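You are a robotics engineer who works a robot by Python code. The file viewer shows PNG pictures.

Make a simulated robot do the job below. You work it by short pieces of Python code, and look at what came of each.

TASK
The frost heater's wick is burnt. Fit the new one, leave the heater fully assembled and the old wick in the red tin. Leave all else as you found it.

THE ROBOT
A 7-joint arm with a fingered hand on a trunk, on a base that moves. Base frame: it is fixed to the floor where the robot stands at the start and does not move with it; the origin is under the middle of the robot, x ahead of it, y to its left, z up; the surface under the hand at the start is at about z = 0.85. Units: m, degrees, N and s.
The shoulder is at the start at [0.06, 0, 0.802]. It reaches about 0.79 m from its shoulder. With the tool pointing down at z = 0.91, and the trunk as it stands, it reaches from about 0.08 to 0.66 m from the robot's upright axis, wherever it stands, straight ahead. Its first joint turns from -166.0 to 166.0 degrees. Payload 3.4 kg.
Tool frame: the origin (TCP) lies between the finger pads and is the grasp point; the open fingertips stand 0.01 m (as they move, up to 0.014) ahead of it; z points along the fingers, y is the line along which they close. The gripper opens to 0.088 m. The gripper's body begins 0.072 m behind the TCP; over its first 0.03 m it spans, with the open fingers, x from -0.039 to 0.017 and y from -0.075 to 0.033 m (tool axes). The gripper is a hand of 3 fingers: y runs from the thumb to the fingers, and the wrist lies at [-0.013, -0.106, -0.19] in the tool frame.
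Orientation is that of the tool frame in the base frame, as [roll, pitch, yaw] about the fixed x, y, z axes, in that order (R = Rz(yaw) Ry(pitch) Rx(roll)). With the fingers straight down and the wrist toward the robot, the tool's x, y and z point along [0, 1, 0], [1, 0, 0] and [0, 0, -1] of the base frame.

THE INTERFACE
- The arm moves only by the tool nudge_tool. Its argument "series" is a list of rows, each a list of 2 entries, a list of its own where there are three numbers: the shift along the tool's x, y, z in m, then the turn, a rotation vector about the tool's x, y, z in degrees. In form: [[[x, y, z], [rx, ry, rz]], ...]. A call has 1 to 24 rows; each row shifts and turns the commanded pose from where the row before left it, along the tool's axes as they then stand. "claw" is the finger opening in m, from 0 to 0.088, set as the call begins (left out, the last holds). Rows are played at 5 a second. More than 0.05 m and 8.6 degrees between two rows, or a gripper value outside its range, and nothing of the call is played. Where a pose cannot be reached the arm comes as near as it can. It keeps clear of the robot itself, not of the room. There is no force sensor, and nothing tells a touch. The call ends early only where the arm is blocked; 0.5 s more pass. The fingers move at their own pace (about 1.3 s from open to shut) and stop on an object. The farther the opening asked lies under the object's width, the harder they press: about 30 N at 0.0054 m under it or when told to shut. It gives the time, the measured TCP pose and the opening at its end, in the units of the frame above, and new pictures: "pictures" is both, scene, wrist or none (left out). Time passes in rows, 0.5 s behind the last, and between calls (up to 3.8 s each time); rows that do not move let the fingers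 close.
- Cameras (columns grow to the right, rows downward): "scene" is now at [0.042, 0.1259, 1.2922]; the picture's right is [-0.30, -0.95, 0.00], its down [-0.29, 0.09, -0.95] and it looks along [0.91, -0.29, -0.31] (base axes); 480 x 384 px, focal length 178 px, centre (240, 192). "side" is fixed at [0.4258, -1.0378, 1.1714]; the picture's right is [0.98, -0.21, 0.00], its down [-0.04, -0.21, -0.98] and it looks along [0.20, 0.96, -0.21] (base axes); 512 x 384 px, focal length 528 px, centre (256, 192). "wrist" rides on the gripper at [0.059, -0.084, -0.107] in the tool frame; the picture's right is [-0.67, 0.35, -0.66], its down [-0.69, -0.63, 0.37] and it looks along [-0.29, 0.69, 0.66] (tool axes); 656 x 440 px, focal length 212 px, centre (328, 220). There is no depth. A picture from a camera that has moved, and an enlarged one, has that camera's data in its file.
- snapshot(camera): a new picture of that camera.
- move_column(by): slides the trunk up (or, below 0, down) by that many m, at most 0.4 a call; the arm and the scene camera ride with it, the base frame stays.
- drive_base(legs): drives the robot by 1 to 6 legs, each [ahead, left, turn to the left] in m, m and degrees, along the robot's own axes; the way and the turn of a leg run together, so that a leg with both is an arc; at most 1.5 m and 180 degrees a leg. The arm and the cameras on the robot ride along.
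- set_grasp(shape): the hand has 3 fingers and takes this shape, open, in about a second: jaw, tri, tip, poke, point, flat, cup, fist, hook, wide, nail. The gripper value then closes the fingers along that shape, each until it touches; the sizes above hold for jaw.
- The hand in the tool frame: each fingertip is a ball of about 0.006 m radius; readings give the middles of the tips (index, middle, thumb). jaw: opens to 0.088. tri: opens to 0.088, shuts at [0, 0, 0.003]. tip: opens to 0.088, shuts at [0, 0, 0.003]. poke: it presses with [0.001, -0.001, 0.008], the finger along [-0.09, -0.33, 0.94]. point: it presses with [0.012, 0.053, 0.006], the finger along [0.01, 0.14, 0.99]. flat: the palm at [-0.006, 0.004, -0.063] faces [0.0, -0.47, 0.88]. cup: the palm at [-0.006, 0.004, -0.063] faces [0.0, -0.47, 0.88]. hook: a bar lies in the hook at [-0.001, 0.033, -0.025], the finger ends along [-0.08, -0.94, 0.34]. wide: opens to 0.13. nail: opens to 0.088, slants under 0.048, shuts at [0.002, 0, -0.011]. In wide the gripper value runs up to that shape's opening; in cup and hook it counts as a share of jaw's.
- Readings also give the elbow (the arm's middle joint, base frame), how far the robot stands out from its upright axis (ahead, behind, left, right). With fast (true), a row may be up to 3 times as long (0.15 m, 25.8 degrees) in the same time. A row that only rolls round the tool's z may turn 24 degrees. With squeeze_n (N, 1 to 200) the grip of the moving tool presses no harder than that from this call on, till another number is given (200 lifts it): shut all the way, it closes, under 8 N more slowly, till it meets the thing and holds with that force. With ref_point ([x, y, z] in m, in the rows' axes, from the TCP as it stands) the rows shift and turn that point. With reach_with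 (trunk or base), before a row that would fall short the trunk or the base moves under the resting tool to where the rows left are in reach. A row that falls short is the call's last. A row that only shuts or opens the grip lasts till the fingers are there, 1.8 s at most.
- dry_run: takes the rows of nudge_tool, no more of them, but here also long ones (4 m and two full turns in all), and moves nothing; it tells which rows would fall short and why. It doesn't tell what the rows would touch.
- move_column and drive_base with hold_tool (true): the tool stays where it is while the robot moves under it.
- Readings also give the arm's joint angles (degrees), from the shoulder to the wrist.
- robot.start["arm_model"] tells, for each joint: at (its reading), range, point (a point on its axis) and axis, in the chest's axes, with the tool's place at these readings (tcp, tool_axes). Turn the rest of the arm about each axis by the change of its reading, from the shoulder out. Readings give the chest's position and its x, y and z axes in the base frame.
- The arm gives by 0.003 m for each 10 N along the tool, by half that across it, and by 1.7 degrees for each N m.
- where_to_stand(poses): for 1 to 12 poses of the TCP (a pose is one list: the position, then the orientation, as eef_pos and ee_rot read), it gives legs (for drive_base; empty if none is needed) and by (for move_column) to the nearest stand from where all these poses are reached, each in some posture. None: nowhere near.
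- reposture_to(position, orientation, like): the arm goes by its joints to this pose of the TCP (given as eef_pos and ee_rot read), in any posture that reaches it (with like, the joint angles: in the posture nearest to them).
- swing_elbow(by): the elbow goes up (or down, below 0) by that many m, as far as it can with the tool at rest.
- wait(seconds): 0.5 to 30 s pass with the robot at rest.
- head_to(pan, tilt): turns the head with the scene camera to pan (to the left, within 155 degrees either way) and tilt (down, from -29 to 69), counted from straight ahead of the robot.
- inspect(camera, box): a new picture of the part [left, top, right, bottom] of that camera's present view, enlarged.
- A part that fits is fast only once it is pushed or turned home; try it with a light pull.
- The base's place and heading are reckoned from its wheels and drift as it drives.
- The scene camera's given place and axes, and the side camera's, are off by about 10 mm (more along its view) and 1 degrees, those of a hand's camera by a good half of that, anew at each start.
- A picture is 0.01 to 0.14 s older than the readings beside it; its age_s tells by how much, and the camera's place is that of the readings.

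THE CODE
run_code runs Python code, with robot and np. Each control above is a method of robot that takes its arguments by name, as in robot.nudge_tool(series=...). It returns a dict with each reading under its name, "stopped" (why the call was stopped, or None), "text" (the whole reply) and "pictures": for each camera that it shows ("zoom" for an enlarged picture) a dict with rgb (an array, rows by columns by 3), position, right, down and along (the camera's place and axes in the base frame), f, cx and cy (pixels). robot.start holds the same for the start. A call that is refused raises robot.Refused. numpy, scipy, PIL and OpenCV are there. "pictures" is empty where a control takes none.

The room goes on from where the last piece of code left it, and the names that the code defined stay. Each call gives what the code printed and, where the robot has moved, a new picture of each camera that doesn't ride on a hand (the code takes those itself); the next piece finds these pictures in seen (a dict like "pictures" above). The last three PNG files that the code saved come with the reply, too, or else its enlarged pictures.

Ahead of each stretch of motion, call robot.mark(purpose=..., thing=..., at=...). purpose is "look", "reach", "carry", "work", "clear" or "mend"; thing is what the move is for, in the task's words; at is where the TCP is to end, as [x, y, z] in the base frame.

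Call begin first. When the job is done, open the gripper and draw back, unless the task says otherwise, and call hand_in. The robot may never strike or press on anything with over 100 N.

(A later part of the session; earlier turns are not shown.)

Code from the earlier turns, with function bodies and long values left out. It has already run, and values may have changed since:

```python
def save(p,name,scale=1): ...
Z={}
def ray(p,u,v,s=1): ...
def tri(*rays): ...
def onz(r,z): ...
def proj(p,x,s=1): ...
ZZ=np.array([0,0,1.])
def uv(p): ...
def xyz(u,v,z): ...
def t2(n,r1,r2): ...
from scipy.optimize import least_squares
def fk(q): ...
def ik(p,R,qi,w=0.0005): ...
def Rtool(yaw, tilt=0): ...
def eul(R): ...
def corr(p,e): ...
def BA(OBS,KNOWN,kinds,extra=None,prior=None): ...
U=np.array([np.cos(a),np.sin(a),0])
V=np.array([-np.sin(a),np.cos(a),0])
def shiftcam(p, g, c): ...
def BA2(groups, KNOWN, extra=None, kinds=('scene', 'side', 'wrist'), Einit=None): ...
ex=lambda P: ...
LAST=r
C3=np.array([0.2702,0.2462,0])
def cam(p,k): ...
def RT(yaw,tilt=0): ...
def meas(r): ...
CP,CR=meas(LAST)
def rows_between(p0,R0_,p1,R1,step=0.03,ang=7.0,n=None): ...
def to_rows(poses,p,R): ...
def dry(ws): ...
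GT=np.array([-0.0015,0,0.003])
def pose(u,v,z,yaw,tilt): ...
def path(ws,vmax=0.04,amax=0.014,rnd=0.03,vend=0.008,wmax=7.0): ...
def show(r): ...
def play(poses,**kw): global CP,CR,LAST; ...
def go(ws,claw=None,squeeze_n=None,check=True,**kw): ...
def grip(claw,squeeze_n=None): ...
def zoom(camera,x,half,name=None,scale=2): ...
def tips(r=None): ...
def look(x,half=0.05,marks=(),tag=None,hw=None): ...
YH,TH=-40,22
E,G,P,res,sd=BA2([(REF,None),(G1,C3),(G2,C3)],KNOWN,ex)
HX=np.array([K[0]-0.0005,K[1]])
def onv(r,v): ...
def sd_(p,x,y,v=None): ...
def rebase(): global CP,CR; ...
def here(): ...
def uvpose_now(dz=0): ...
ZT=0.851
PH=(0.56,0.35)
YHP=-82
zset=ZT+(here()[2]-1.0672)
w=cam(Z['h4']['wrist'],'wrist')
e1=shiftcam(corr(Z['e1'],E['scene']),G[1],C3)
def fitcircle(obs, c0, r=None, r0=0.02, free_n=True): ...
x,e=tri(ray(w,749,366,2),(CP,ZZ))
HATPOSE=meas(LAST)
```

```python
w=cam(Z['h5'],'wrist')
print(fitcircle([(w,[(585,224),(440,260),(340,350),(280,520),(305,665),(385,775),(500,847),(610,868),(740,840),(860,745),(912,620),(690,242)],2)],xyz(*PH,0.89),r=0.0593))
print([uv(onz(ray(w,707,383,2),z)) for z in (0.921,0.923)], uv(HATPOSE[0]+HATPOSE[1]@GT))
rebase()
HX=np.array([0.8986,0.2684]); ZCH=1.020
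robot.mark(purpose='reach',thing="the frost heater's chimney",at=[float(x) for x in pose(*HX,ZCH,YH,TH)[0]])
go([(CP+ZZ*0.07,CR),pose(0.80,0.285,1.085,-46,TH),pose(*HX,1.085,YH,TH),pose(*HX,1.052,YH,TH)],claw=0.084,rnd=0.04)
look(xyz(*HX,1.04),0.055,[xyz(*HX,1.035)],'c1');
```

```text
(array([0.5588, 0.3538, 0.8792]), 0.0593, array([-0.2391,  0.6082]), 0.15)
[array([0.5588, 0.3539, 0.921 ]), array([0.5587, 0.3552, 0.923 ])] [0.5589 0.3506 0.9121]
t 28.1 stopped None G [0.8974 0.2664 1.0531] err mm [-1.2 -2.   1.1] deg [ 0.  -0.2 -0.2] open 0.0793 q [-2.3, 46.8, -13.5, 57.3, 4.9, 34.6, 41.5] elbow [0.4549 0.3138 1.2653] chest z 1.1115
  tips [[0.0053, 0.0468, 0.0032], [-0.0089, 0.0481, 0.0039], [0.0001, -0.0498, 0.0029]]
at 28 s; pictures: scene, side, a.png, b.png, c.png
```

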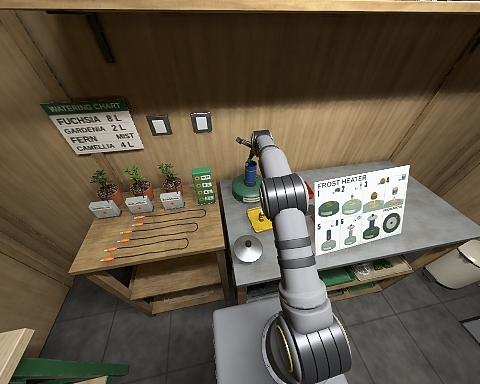

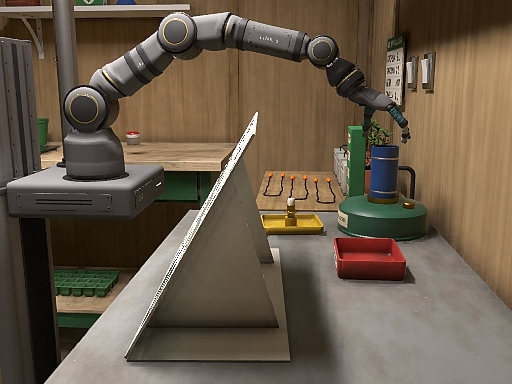

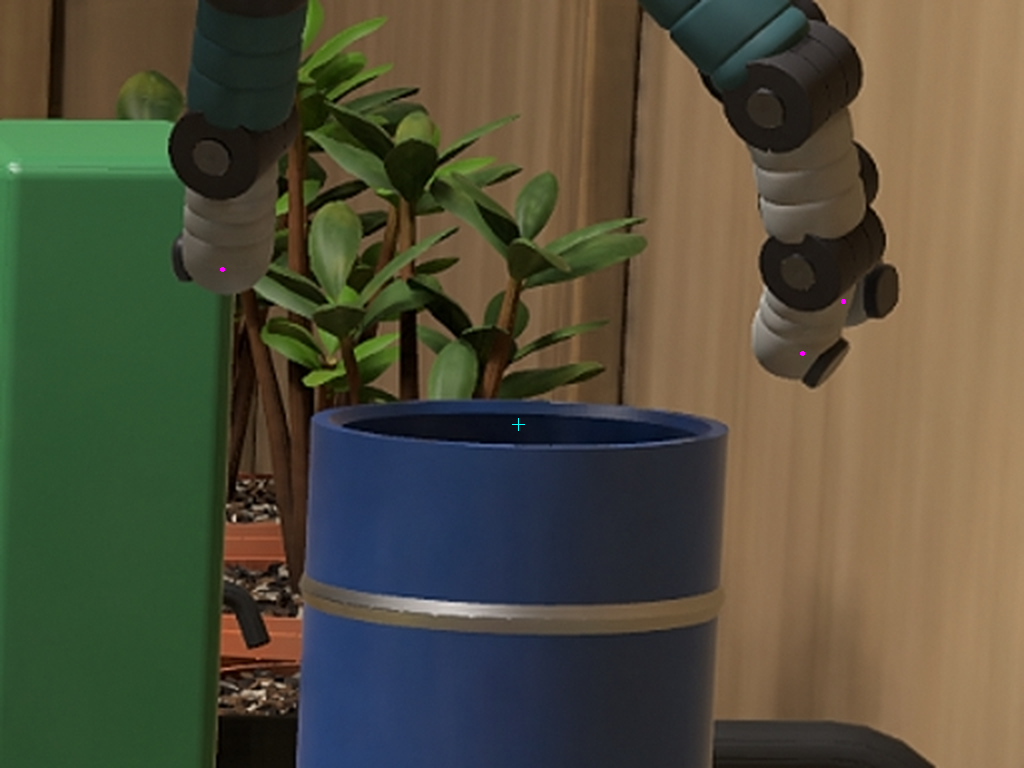

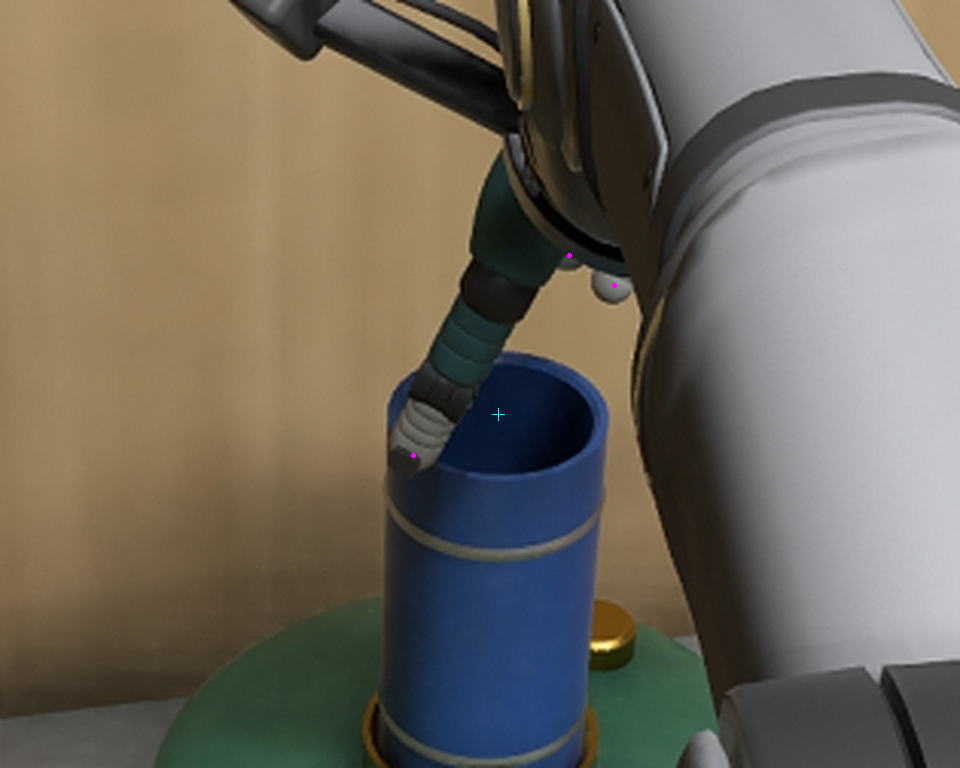

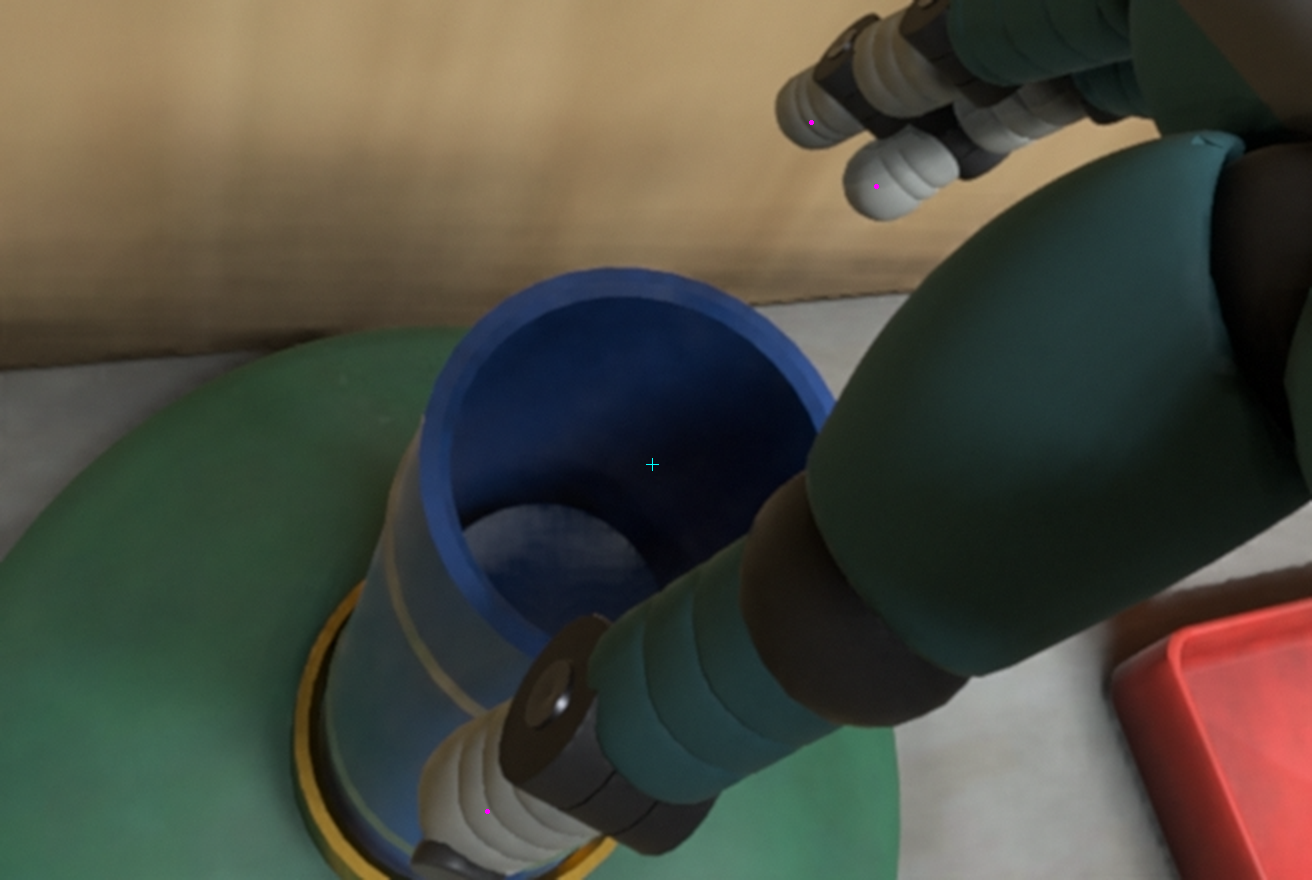

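```python
w=cam(Z['c1']['wrist'],'wrist')
print(fitcircle([(w,[(615,267),(500,301),(440,375),(419,470),(440,565),(490,625),(720,292),(800,355),(835,405)],2)],xyz(*HX,1.035),r=0.0293,free_n=False))
x,e=tri(ray(w,552,597,2),(xyz(*HX,0),ZZ)); print('cap top about',uv(x),e)
GT=np.array([-0.0015,-0.001,0.003])
rebase()
go([pose(*HX,ZCH,YH,TH)],vmax=0.02,amax=0.008,vend=0.006)
grip(0.0,18)
Z['c2']=zoom('side',xyz(*HX,0.985),0.085,'a.png'); Z['c2r']=LAST
robot.mark(purpose='carry',thing="the frost heater's chimney",at=[float(x) for x in pose(0.585,0.19,0.955,-30,TH)[0]])
rebase()
go([(CP+ZZ*0.082,CR)],vmax=0.016,amax=0.005,vend=0.004)
Z['c3']=zoom('side',xyz(*HX,1.02),0.115,'b.png'); Z['c3r']=LAST
Z['c3s']=zoom('scene',xyz(*HX,0.99),0.12,'c.png')
```

```text
(array([0.9003, 0.2675, 1.032 ]), 0.0293, array([0., 0.]), 0.2)
cap top about [0.8992 0.269  0.9846] [0.0008, 0.0008]
t 29.4 stopped None G [0.8997 0.2682 1.0206] err mm [ 1.1 -0.2  0.6] deg [ 0.  -0.2  0.4] open 0.0793 q [-2.1, 49.0, -12.9, 59.8, 5.2, 30.0, 41.1] elbow [0.4617 0.3141 1.2567] chest z 1.1115
  tips [[0.0053, 0.0468, 0.0032], [-0.0089, 0.0481, 0.0039], [0.0001, -0.0498, 0.0029]]
t 31.2 stopped None G [0.8995 0.2684 1.0203] err mm [ 0.9 -0.   0.3] deg [ 0.1 -0.2  0.3] open 0.0506 q [-2.1, 49.0, -12.8, 59.9, 5.2, 30.0, 41.0] elbow [0.4617 0.3141 1.2567] chest z 1.1115
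  tips [[0.0055, 0.0304, 0.0029], [-0.0095, 0.0312, 0.0032], [-0.0001, -0.0317, 0.0035]]
t 33.3 stopped None G [0.8984 0.2682 1.1034] err mm [-1.1 -0.2  1.1] deg [ 0.  0. -0.] open 0.0495 q [-1.3, 46.2, -13.2, 49.0, 5.0, 43.5, 40.8] elbow [0.4541 0.3092 1.2673] chest z 1.1115
  tips [[0.0055, 0.0304, 0.0029], [-0.0101, 0.031, 0.0029], [-0.0001, -0.0317, 0.0035]]
at 33 s; pictures: scene, side, a.png, b.png, c.png
```

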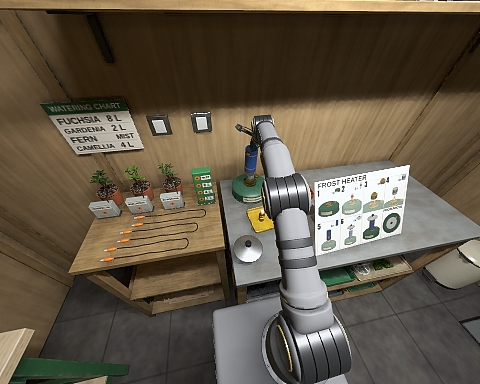

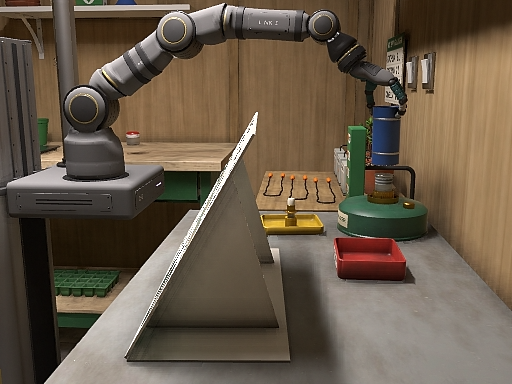

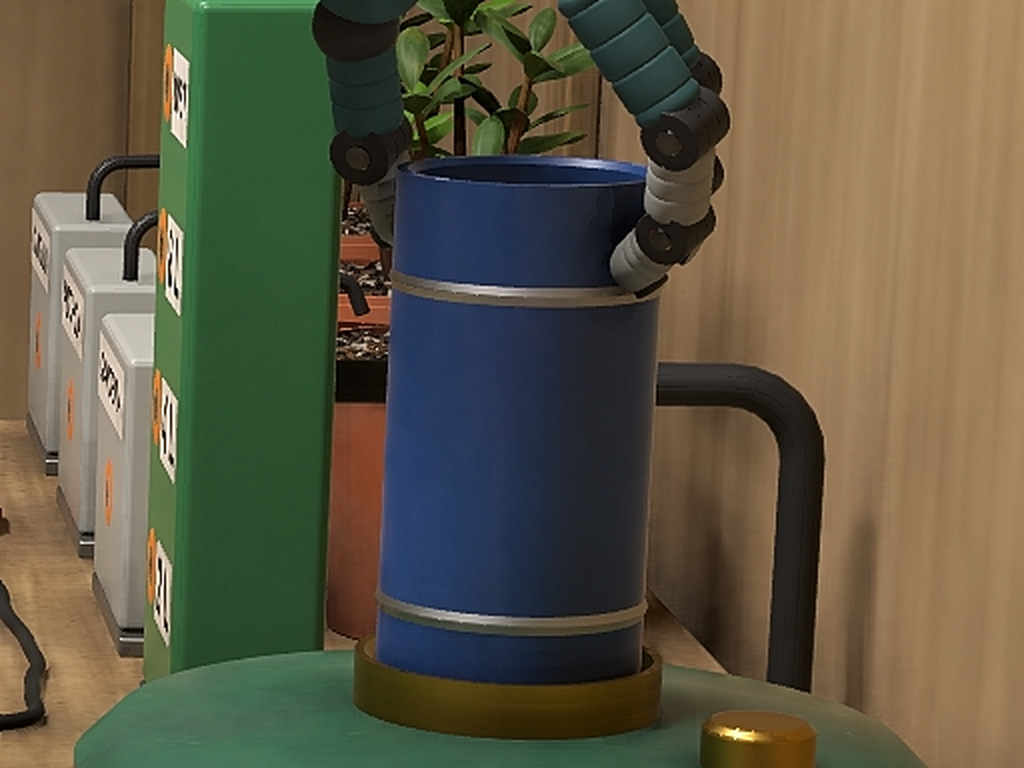

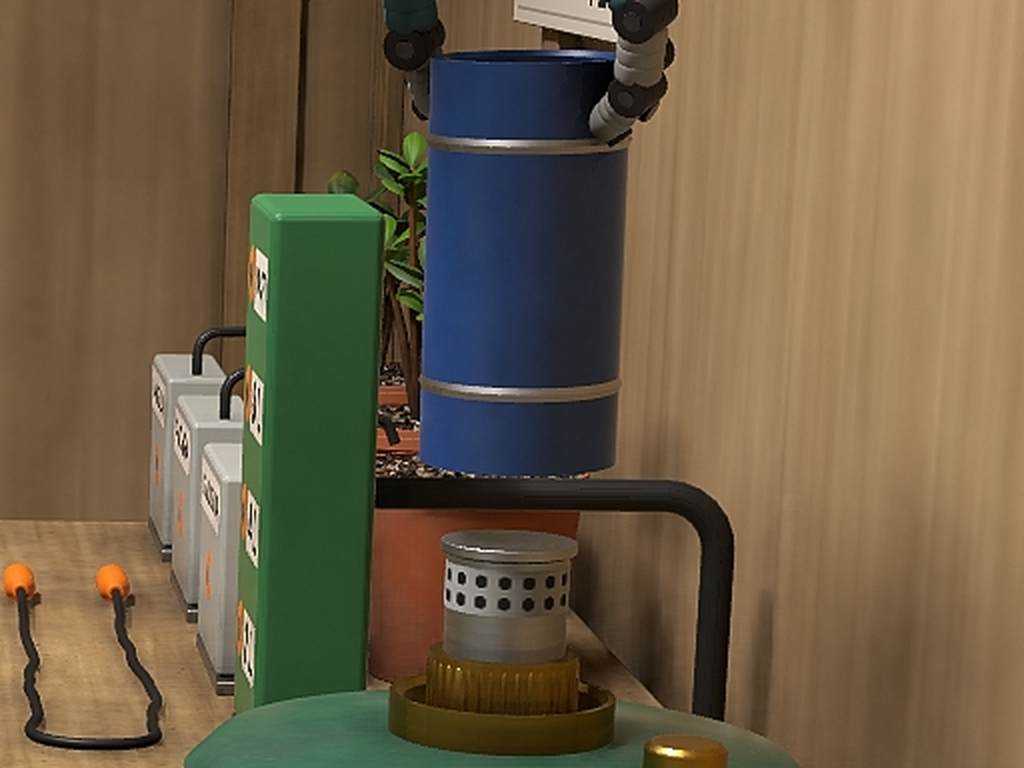

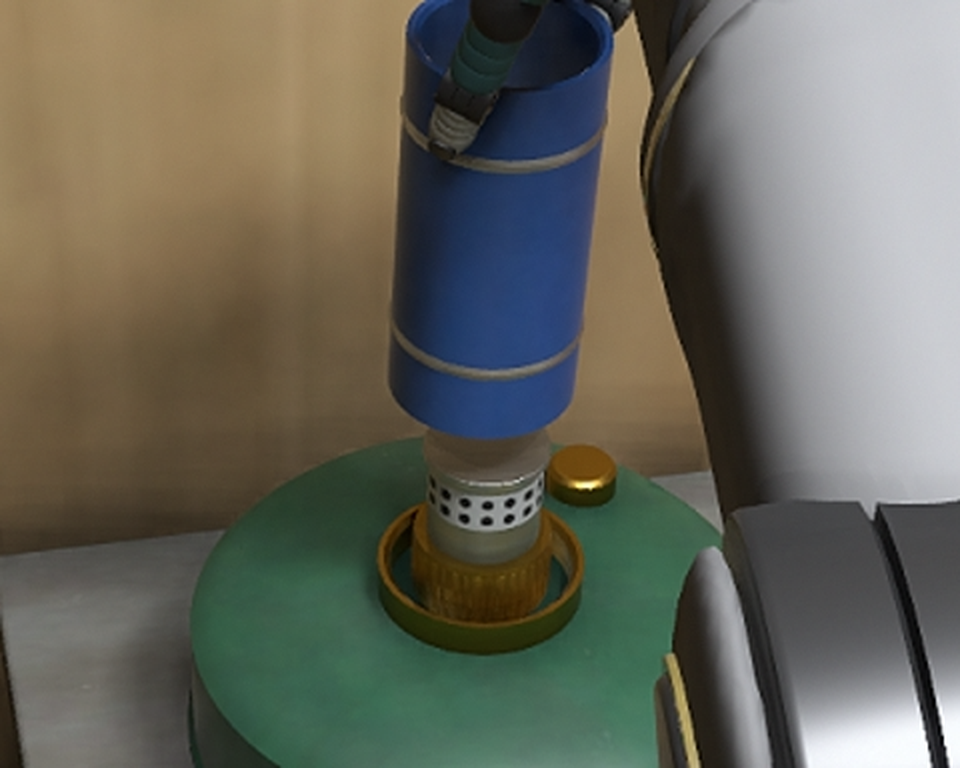

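```python
def sdax(p,xl,xr,y):
    # centre, radius and height of a round part from its left and right edges in a side picture
    a_=sd_(p,xl,y); b_=sd_(p,xr,y); return (a_+b_)/2, round(float(np.linalg.norm(a_-b_)/2*0.987),4)
print('chim top',sdax(Z['c3'],431,629,57),'bottom',sdax(Z['c3'],420,615,461))
print('cap top',sdax(Z['c3'],441,579,541),'cap body',sdax(Z['c3'],444,567,648),'collar',sdax(Z['c3'],427,580,660),'ring',sdax(Z['c3'],388,616,695))
Z['k0']=zoom('side',xyz(*HX,0.955),0.05,'a.png')
Z['k0s']=zoom('scene',xyz(*HX,0.95),0.07,'b.png')
PC=(0.585,0.20); YCP=-28
print(dry([pose(0.80,0.255,1.10,-38,TH),pose(*PC,1.05,YCP,TH),pose(*PC,0.954,YCP,TH)]).split('\n')[0])
qq=np.array(LAST['joint angles'])
cpos=np.array(LAST['chest position']); cR=np.array(LAST['chest axes']).T
print(cR)
for z in (1.05,0.954):
    p,R=pose(*PC,z,YCP,TH); print(uv(p+R@np.array([-0.013,-0.106,-0.19])),uv(p+R@np.array([-0.039,-0.075,-0.10])),uv(p+R@np.array([-0.024,0.062,-0.03])))
```

```text
chim top (array([0.898 , 0.2687, 1.1179]), 0.0282) bottom (array([0.9   , 0.2687, 0.9982]), 0.0284)
cap top (array([0.899 , 0.2687, 0.9738]), 0.0202) cap body (array([0.8991, 0.2687, 0.9409]), 0.0181) collar (array([0.8987, 0.2687, 0.9372]), 0.0225) ring (array([0.8987, 0.2687, 0.9264]), 0.0336)
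every row is in reach
[[ 0.9565  0.2916  0.0003]
 [-0.2916  0.9565  0.0004]
 [-0.0002 -0.0005  1.    ]]
[0.4533 0.176  1.2246] [0.4852 0.17   1.1315] [0.625  0.1411 1.0722]
[0.4533 0.176  1.1286] [0.4852 0.17   1.0355] [0.625  0.1411 0.9762]
at 33 s; pictures: scene, side, a.png, b.png
```

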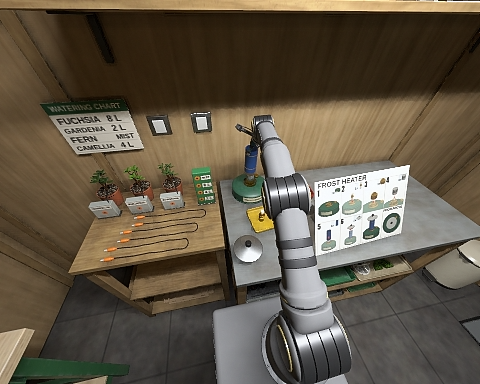

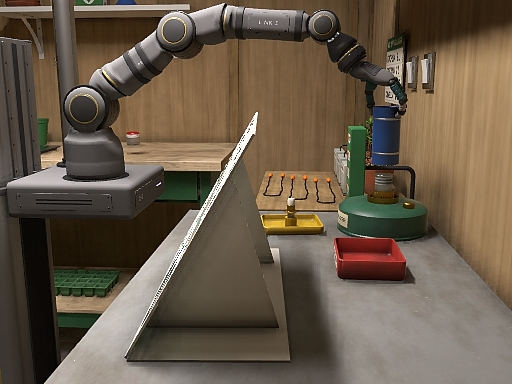

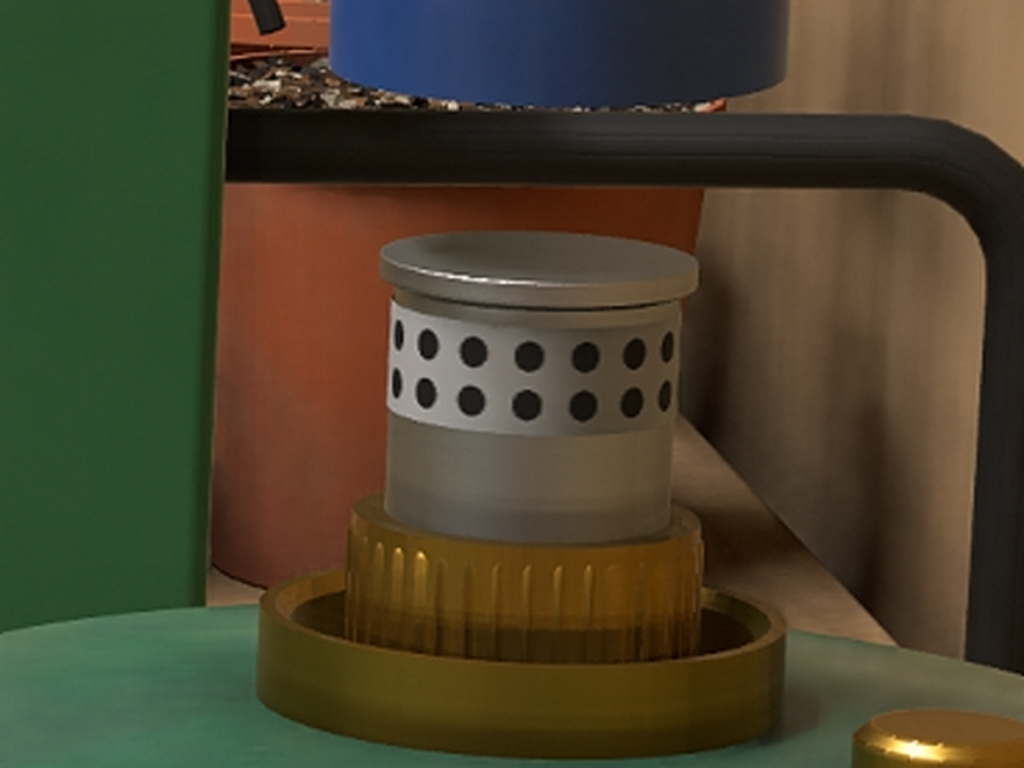

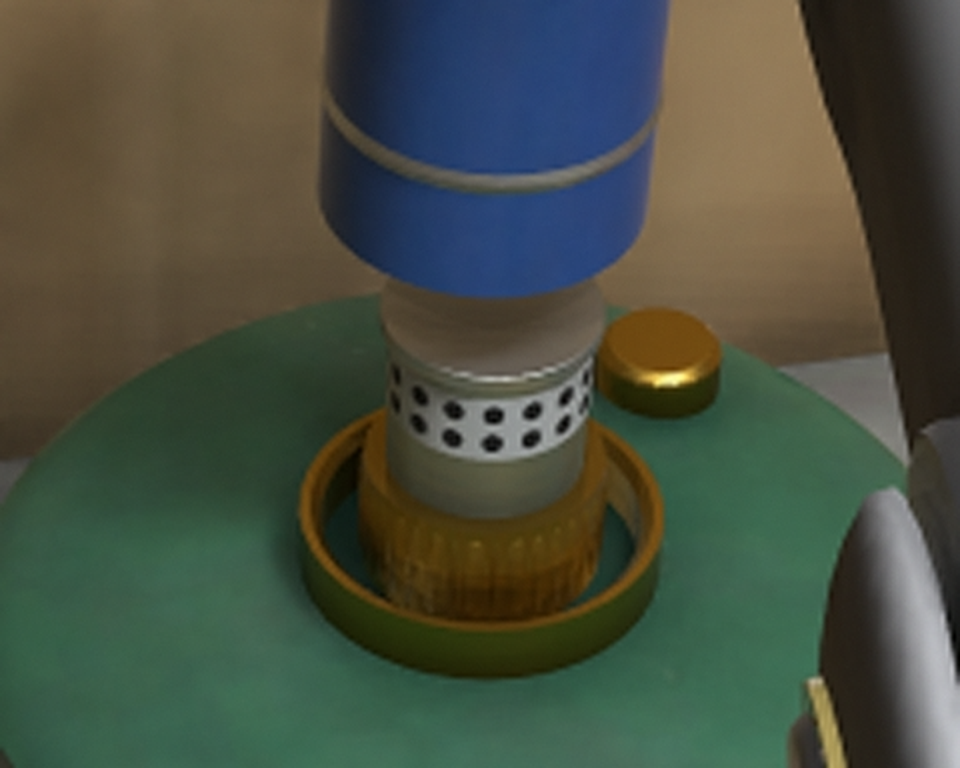

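```python
PC=(0.585,0.205); zset=0.8513+(here()[2]-0.9982); print(zset)
rebase()
go([pose(0.80,0.255,1.103,-38,TH),pose(*PC,1.04,YCP,TH),pose(*PC,zset+0.005,YCP,TH)],rnd=0.05)
Z['c4']=zoom('wrist',xyz(*PC,0.91),0.08,'c.png'); Z['c4s']=zoom('scene',xyz(*PC,0.91),0.12,'b.png')
```

```text
0.9564556270653424
t 36.6 stopped None G [0.584  0.2081 0.9618] err mm [-1.   3.1  0.3] deg [-0.   0.3 -0.2] open 0.0472 q [-0.6, 1.4, -32.4, 143.7, 98.6, 20.3, -87.9] elbow [0.2797 0.3003 1.3703] chest z 1.1117
  tips [[0.0055, 0.0304, 0.0029], [-0.0101, 0.031, 0.0029], [-0.0016, -0.0321, 0.0025]]
at 37 s; pictures: scene, side, c.png, b.png
```

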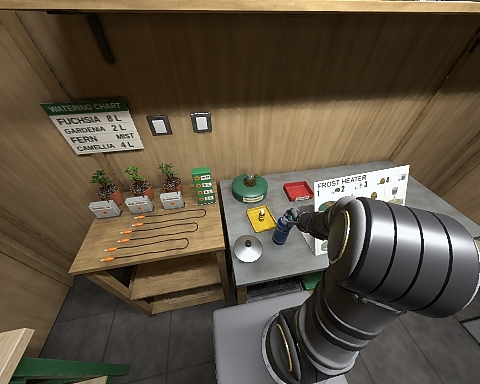

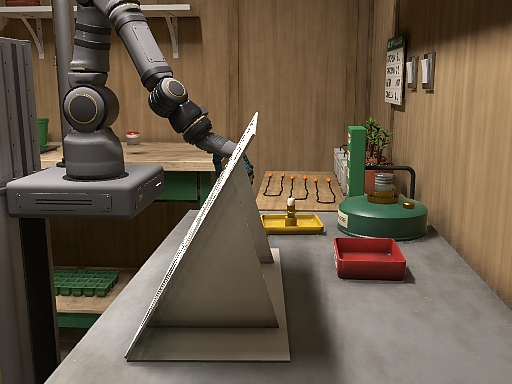

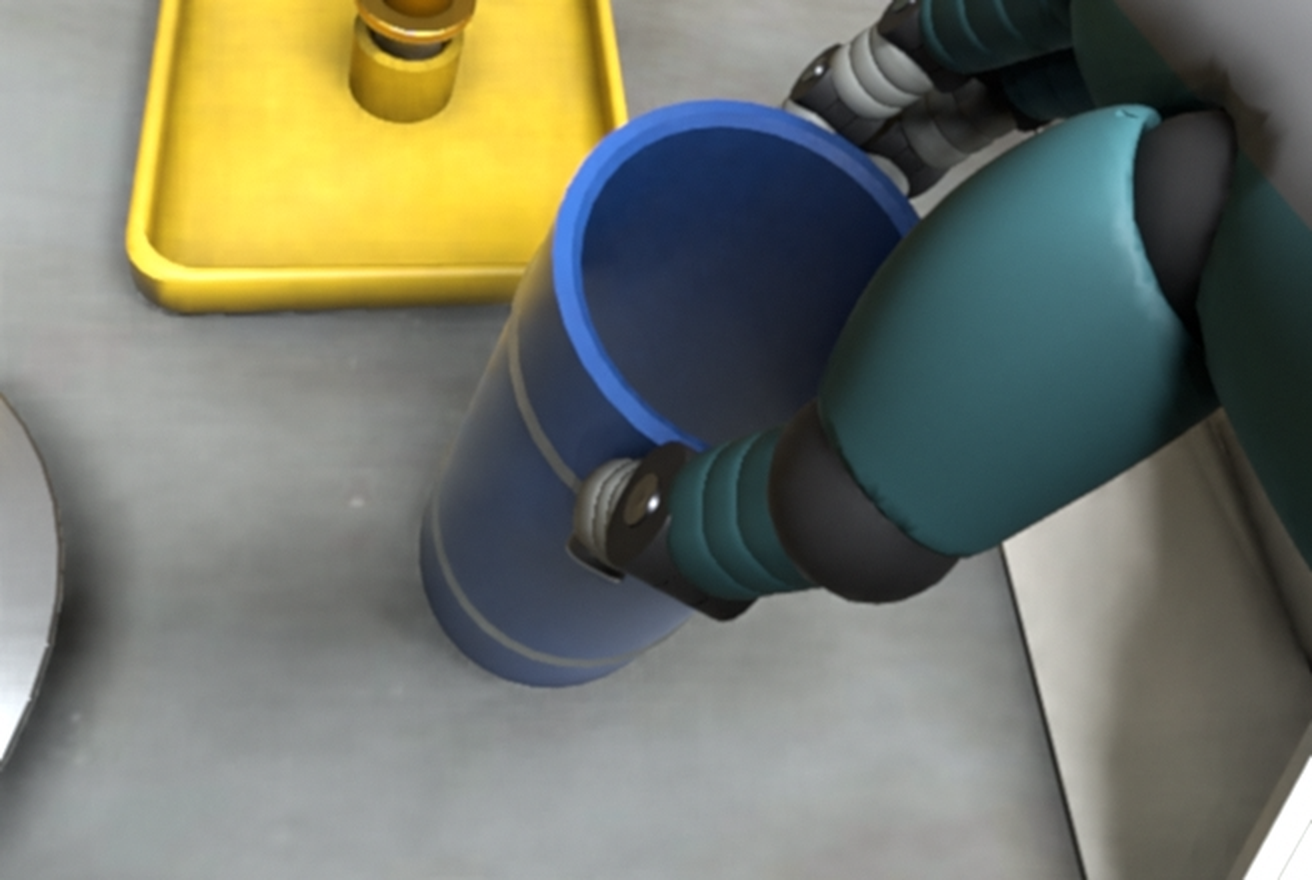

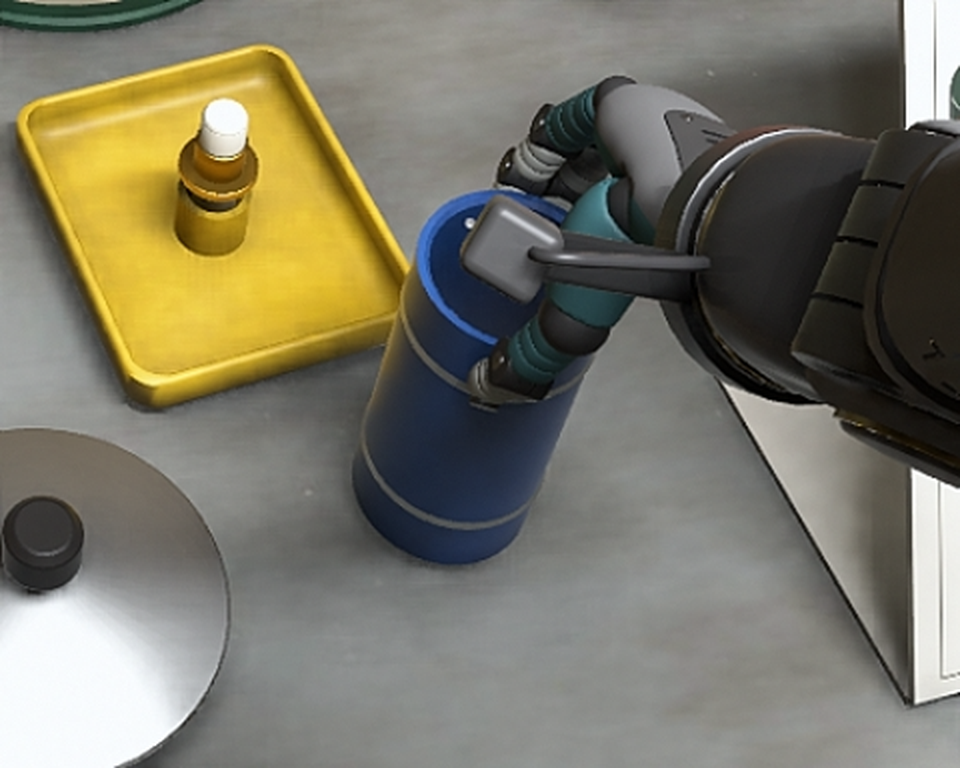

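```python
w=cam(Z['c4'],'wrist'); s=cam(Z['c4s'],'scene')
top=fitcircle([(w,[(715,99),(630,122),(570,185),(552,255),(570,335),(620,412),(800,116),(870,160),(918,218)],2),(s,[(480,190),(440,207),(415,255),(430,305),(470,337)],2)],xyz(*PC,0.975),r=0.0285,free_n=False)
bot=fitcircle([(w,[(419,545),(428,600),(460,650),(505,677),(555,687),(600,679)],2),(s,[(352,480),(370,522),(410,553),(455,564),(500,553)],2)],xyz(*PC,0.855),r=0.0285,free_n=False)
print(top,bot)
```

```text
(array([0.5847, 0.2087, 0.9762]), 0.0285, array([0., 0.]), 0.33) (array([0.5835, 0.2124, 0.8605]), 0.0285, array([0., 0.]), 0.18)
at 37 s; pictures: none, as the robot has not moved
```

```python
rebase()
go([(CP-ZZ*0.0062,CR)],vmax=0.005,amax=0.002,vend=0.003)
robot.mark(purpose='clear',thing="the frost heater's chimney",at=[float(x) for x in CP+ZZ*0.05])
grip(0.078)
CHPOSE=meas(LAST)
Z['c5']=zoom('wrist',xyz(*PC,0.91),0.08,'c.png'); Z['c5s']=zoom('scene',xyz(*PC,0.91),0.12,'b.png')
for yw,tl in ((-8,0),(-20,8),(-28,12)):
    print(yw,tl,dry([(CP+ZZ*0.06,CR),pose(0.75,0.26,1.03,yw,tl),pose(*HX,1.01,yw,tl),pose(*HX,0.935,yw,tl)]).split('\n')[0])
```

```text
t 37.6 stopped None G [0.5831 0.2065 0.9558] err mm [-0.9 -1.5  0.2] deg [ 0. -0.  0.] open 0.0471 q [-0.4, 3.1, -32.5, 143.5, 101.6, 21.4, -90.9] elbow [0.2869 0.2976 1.3719] chest z 1.1118
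  tips [[0.0055, 0.0304, 0.0029], [-0.0101, 0.031, 0.0029], [-0.0016, -0.0321, 0.0025]]
t 38.9 stopped None G [0.5829 0.2064 0.9553] err mm [-1.1 -1.7 -0.3] deg [ 0. -0.  0.] open 0.079 q [-0.4, 3.2, -32.5, 143.5, 101.8, 21.4, -91.0] elbow [0.288  0.298  1.3724] chest z 1.1117
  tips [[0.005, 0.0437, 0.0027], [-0.0103, 0.045, 0.0046], [-0.0011, -0.046, 0.0033]]
-8 0 every row is in reach
-20 8 every row is in reach
-28 12 every row is in reach
at 39 s; pictures: scene, side, c.png, b.png
```

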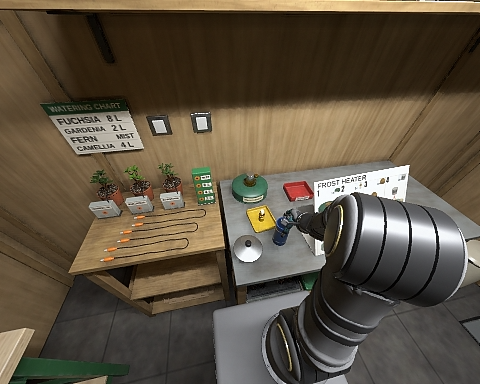

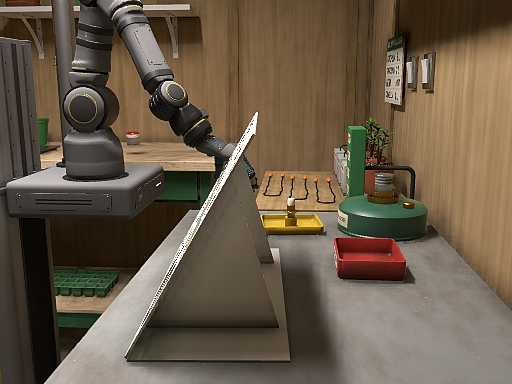

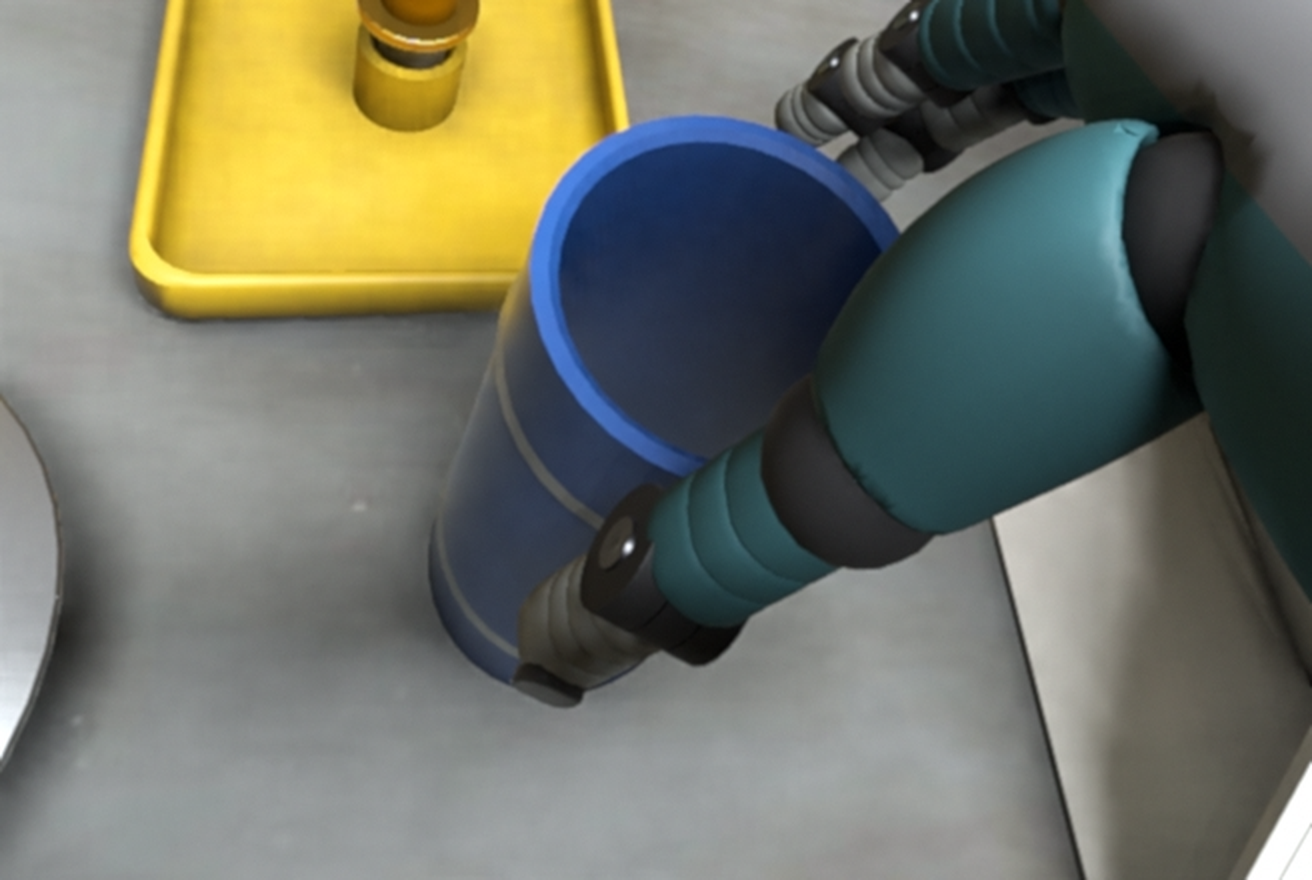

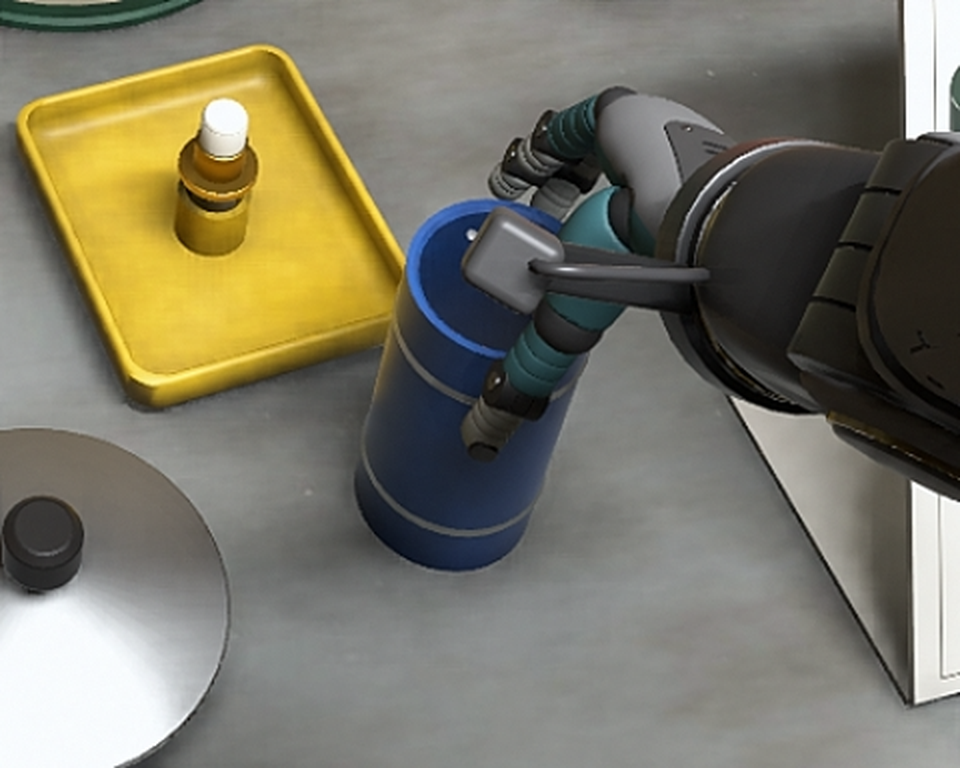

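```python
w=cam(Z['c5'],'wrist'); s=cam(Z['c5s'],'scene')
print(fitcircle([(w,[(695,115),(610,138),(550,200),(529,270),(547,350),(600,425),(670,472),(780,131),(850,175),(898,232)],2),(s,[(480,199),(432,218),(406,265),(420,315),(465,350)],2)],xyz(*PC,0.975),r=0.0285,free_n=False))
print('cap',sdax(Z['k0'],380,699,258),sdax(Z['k0'],385,671,515),'collar',sdax(Z['k0'],349,703,540),'ring',sdax(Z['k0'],259,787,612))
print(fitcircle([(cam(Z['k0s'],'scene'),[(299,515),(320,455),(350,426),(663,520),(640,460),(600,425),(330,580),(480,631),(630,580)],2),(cam(Z['k0'],'side'),[(259,600),(787,622),(520,666),(380,653),(660,663),(310,573),(740,594)],2)],xyz(*HX,0.926),r0=0.0336,free_n=False))
YS,TS=-8,0; ZCAP=0.959
rebase()
robot.mark(purpose='reach',thing="the frost heater's perforated cap",at=[float(x) for x in pose(*HX,ZCAP,YS,TS)[0]])
go([(CP+ZZ*0.075,CR),pose(0.80,0.262,1.025,YS,TS),pose(*HX,1.02,YS,TS),pose(*HX,0.992,YS,TS)],rnd=0.035)
look(xyz(*HX,0.97),0.05,[xyz(*HX,0.9738)],'k1');
```

```text
(array([0.584 , 0.2108, 0.9721]), 0.0285, array([0., 0.]), 0.43)
cap (array([0.8988, 0.2687, 0.9738]), 0.02) (array([0.8989, 0.2687, 0.9399]), 0.0181) collar (array([0.8988, 0.2687, 0.9366]), 0.0224) ring (array([0.8988, 0.2687, 0.927 ]), 0.0334)
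(array([0.8985, 0.2687, 0.927 ]), 0.0333, array([0., 0.]), 0.27)
t 42.2 stopped None G [0.8987 0.2673 0.9913] err mm [ 0.1 -1.1 -0.7] deg [-0.  -0.1  0. ] open 0.0783 q [-4.3, 60.4, -22.7, 43.4, 23.0, 41.9, -4.7] elbow [0.4867 0.318  1.2147] chest z 1.1112
  tips [[0.005, 0.0437, 0.0027], [-0.0103, 0.045, 0.0046], [-0.0011, -0.046, 0.0033]]
at 42 s; pictures: scene, side, a.png, b.png, c.png
```

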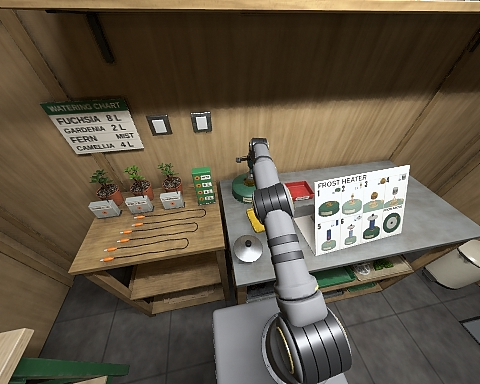

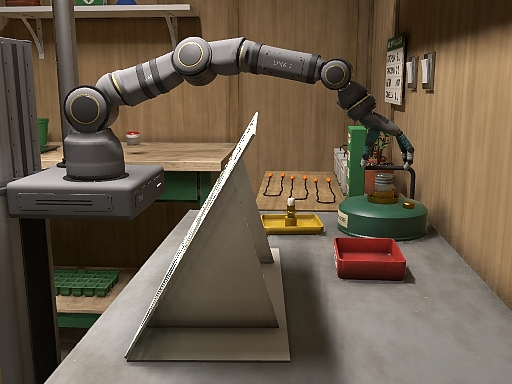

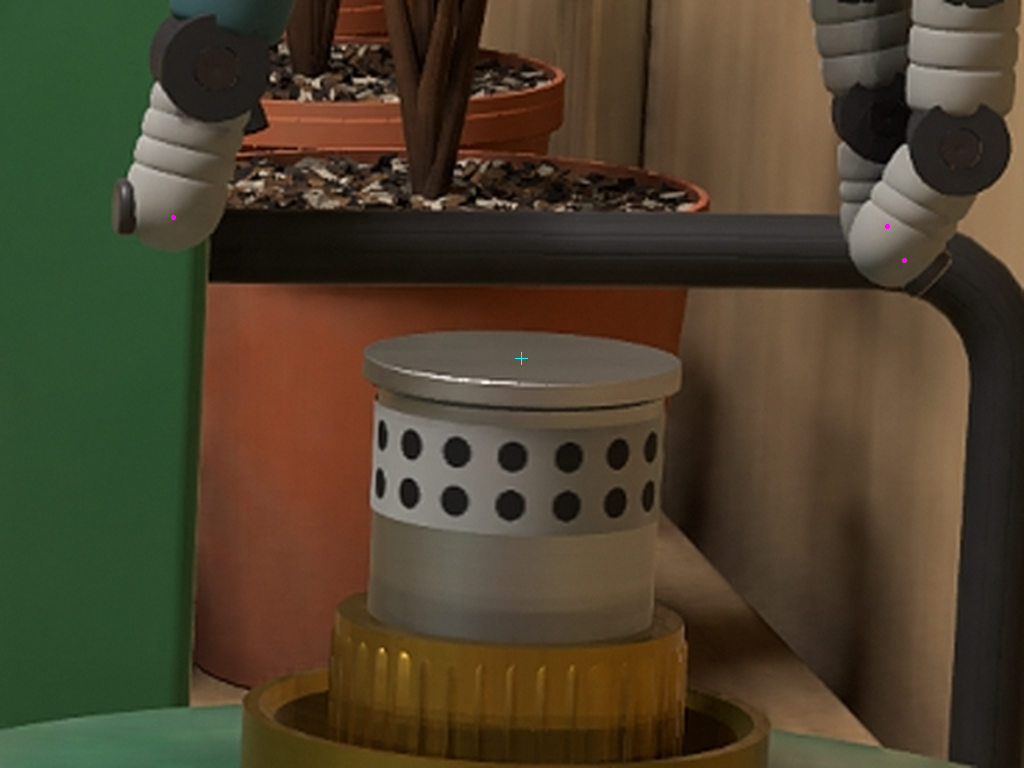

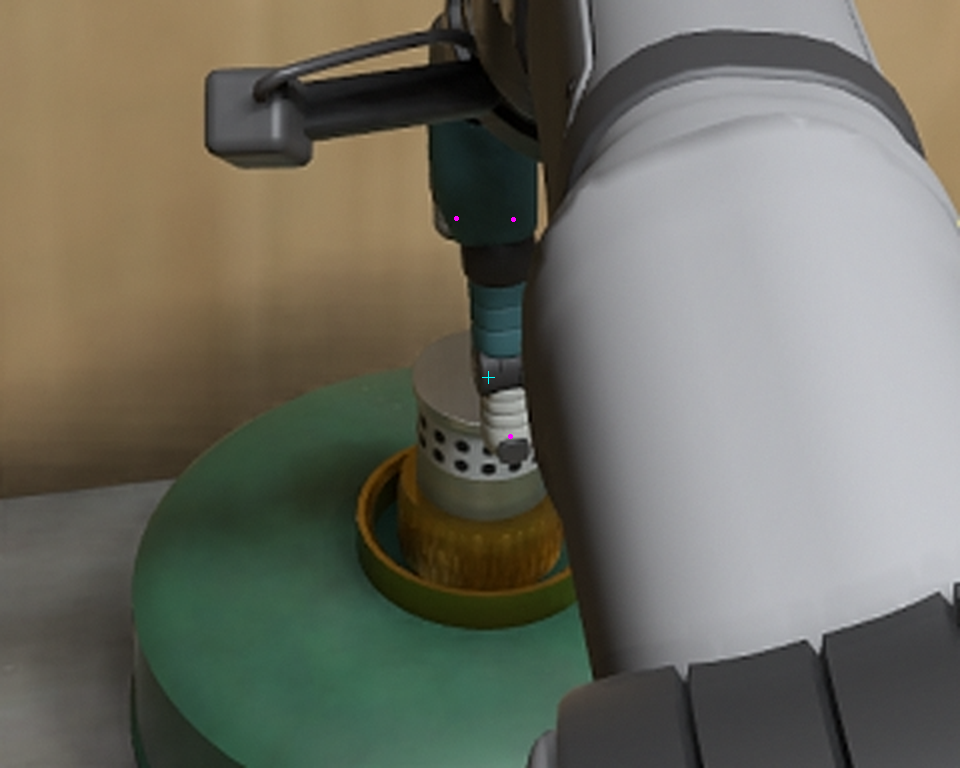

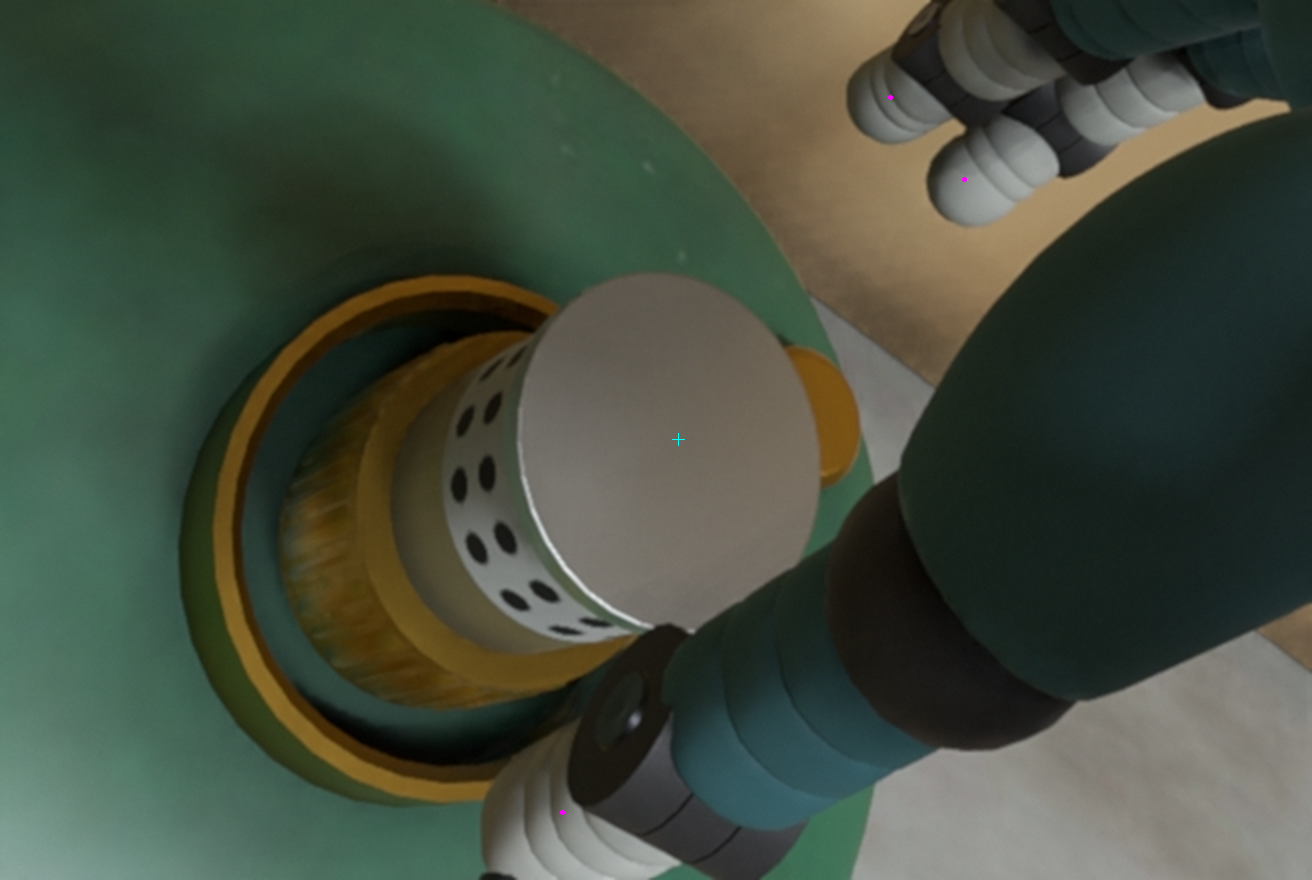

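```python
w=cam(Z['k1']['wrist'],'wrist')
print(fitcircle([(w,[(655,272),(590,290),(545,335),(520,420),(530,505),(570,575),(630,617),(720,290),(780,340),(815,420),(820,490),(800,563)],2)],xyz(*HX,0.974),r=0.0202,free_n=False))
print(fitcircle([(w,[(440,275),(350,298),(280,355),(232,440),(214,540),(232,640),(290,730),(370,785),(460,802),(520,288)],2)],xyz(*HX,0.927),r=0.0334,free_n=False))
HX=np.array([0.8987,0.2686])
rebase()
go([pose(*HX,ZCAP,YS,TS)],claw=0.058,vmax=0.015,amax=0.006,vend=0.005)
grip(0.0,12); CAPG=here()
Z['k2']=zoom('side',xyz(*HX,0.96),0.05,'a.png'); Z['k2w']=zoom('wrist',xyz(*HX,0.96),0.05)
PK=(0.775,0.372)
robot.mark(purpose='carry',thing="the frost heater's perforated cap",at=[float(x) for x in pose(*PK,0.87,YS,TS)[0]])
rebase()
go([(CP+ZZ*0.045,CR)],vmax=0.012,amax=0.004,vend=0.003)
Z['k3']=zoom('side',xyz(*HX,0.975),0.06,'b.png'); Z['k3r']=LAST
Z['k3w']=zoom('wrist',xyz(*HX,0.97),0.06,'c.png')
```

```text
(array([0.8985, 0.2676, 0.9734]), 0.0202, array([0., 0.]), 0.12)
(array([0.8973, 0.2691, 0.9293]), 0.0334, array([0., 0.]), 0.1)
t 43.8 stopped None G [0.9017 0.2707 0.9589] err mm [ 3.   2.1 -0.1] deg [-0.  -0.1  0. ] open 0.0597 q [-4.4, 63.0, -21.9, 44.4, 23.3, 38.2, -4.9] elbow [0.4899 0.3203 1.2016] chest z 1.1112
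  tips [[0.0054, 0.0336, 0.0044], [-0.0085, 0.0353, 0.0032], [0.0002, -0.0346, 0.003]]
t 46.7 stopped None G [0.9015 0.2709 0.9588] err mm [ 2.8  2.3 -0.2] deg [-0.  -0.1  0. ] open 0.026 q [-4.4, 62.8, -21.9, 44.9, 23.3, 37.9, -5.0] elbow [0.4881 0.3248 1.2011] chest z 1.1112
  tips [[0.0055, 0.0162, 0.0034], [-0.0102, 0.0168, 0.003], [-0.0002, -0.0235, 0.002]]
t 48.6 stopped None G [0.8983 0.2699 1.0056] err mm [-3.2 -1.   1.8] deg [0. 0. 0.] open 0.0259 q [-4.5, 59.5, -22.8, 42.2, 22.1, 43.9, -3.8] elbow [0.4848 0.3213 1.2151] chest z 1.1112
  tips [[0.0055, 0.0162, 0.0034], [-0.0102, 0.0168, 0.003], [-0.0002, -0.0235, 0.002]]
at 49 s; pictures: scene, side, a.png, b.png, c.png
```

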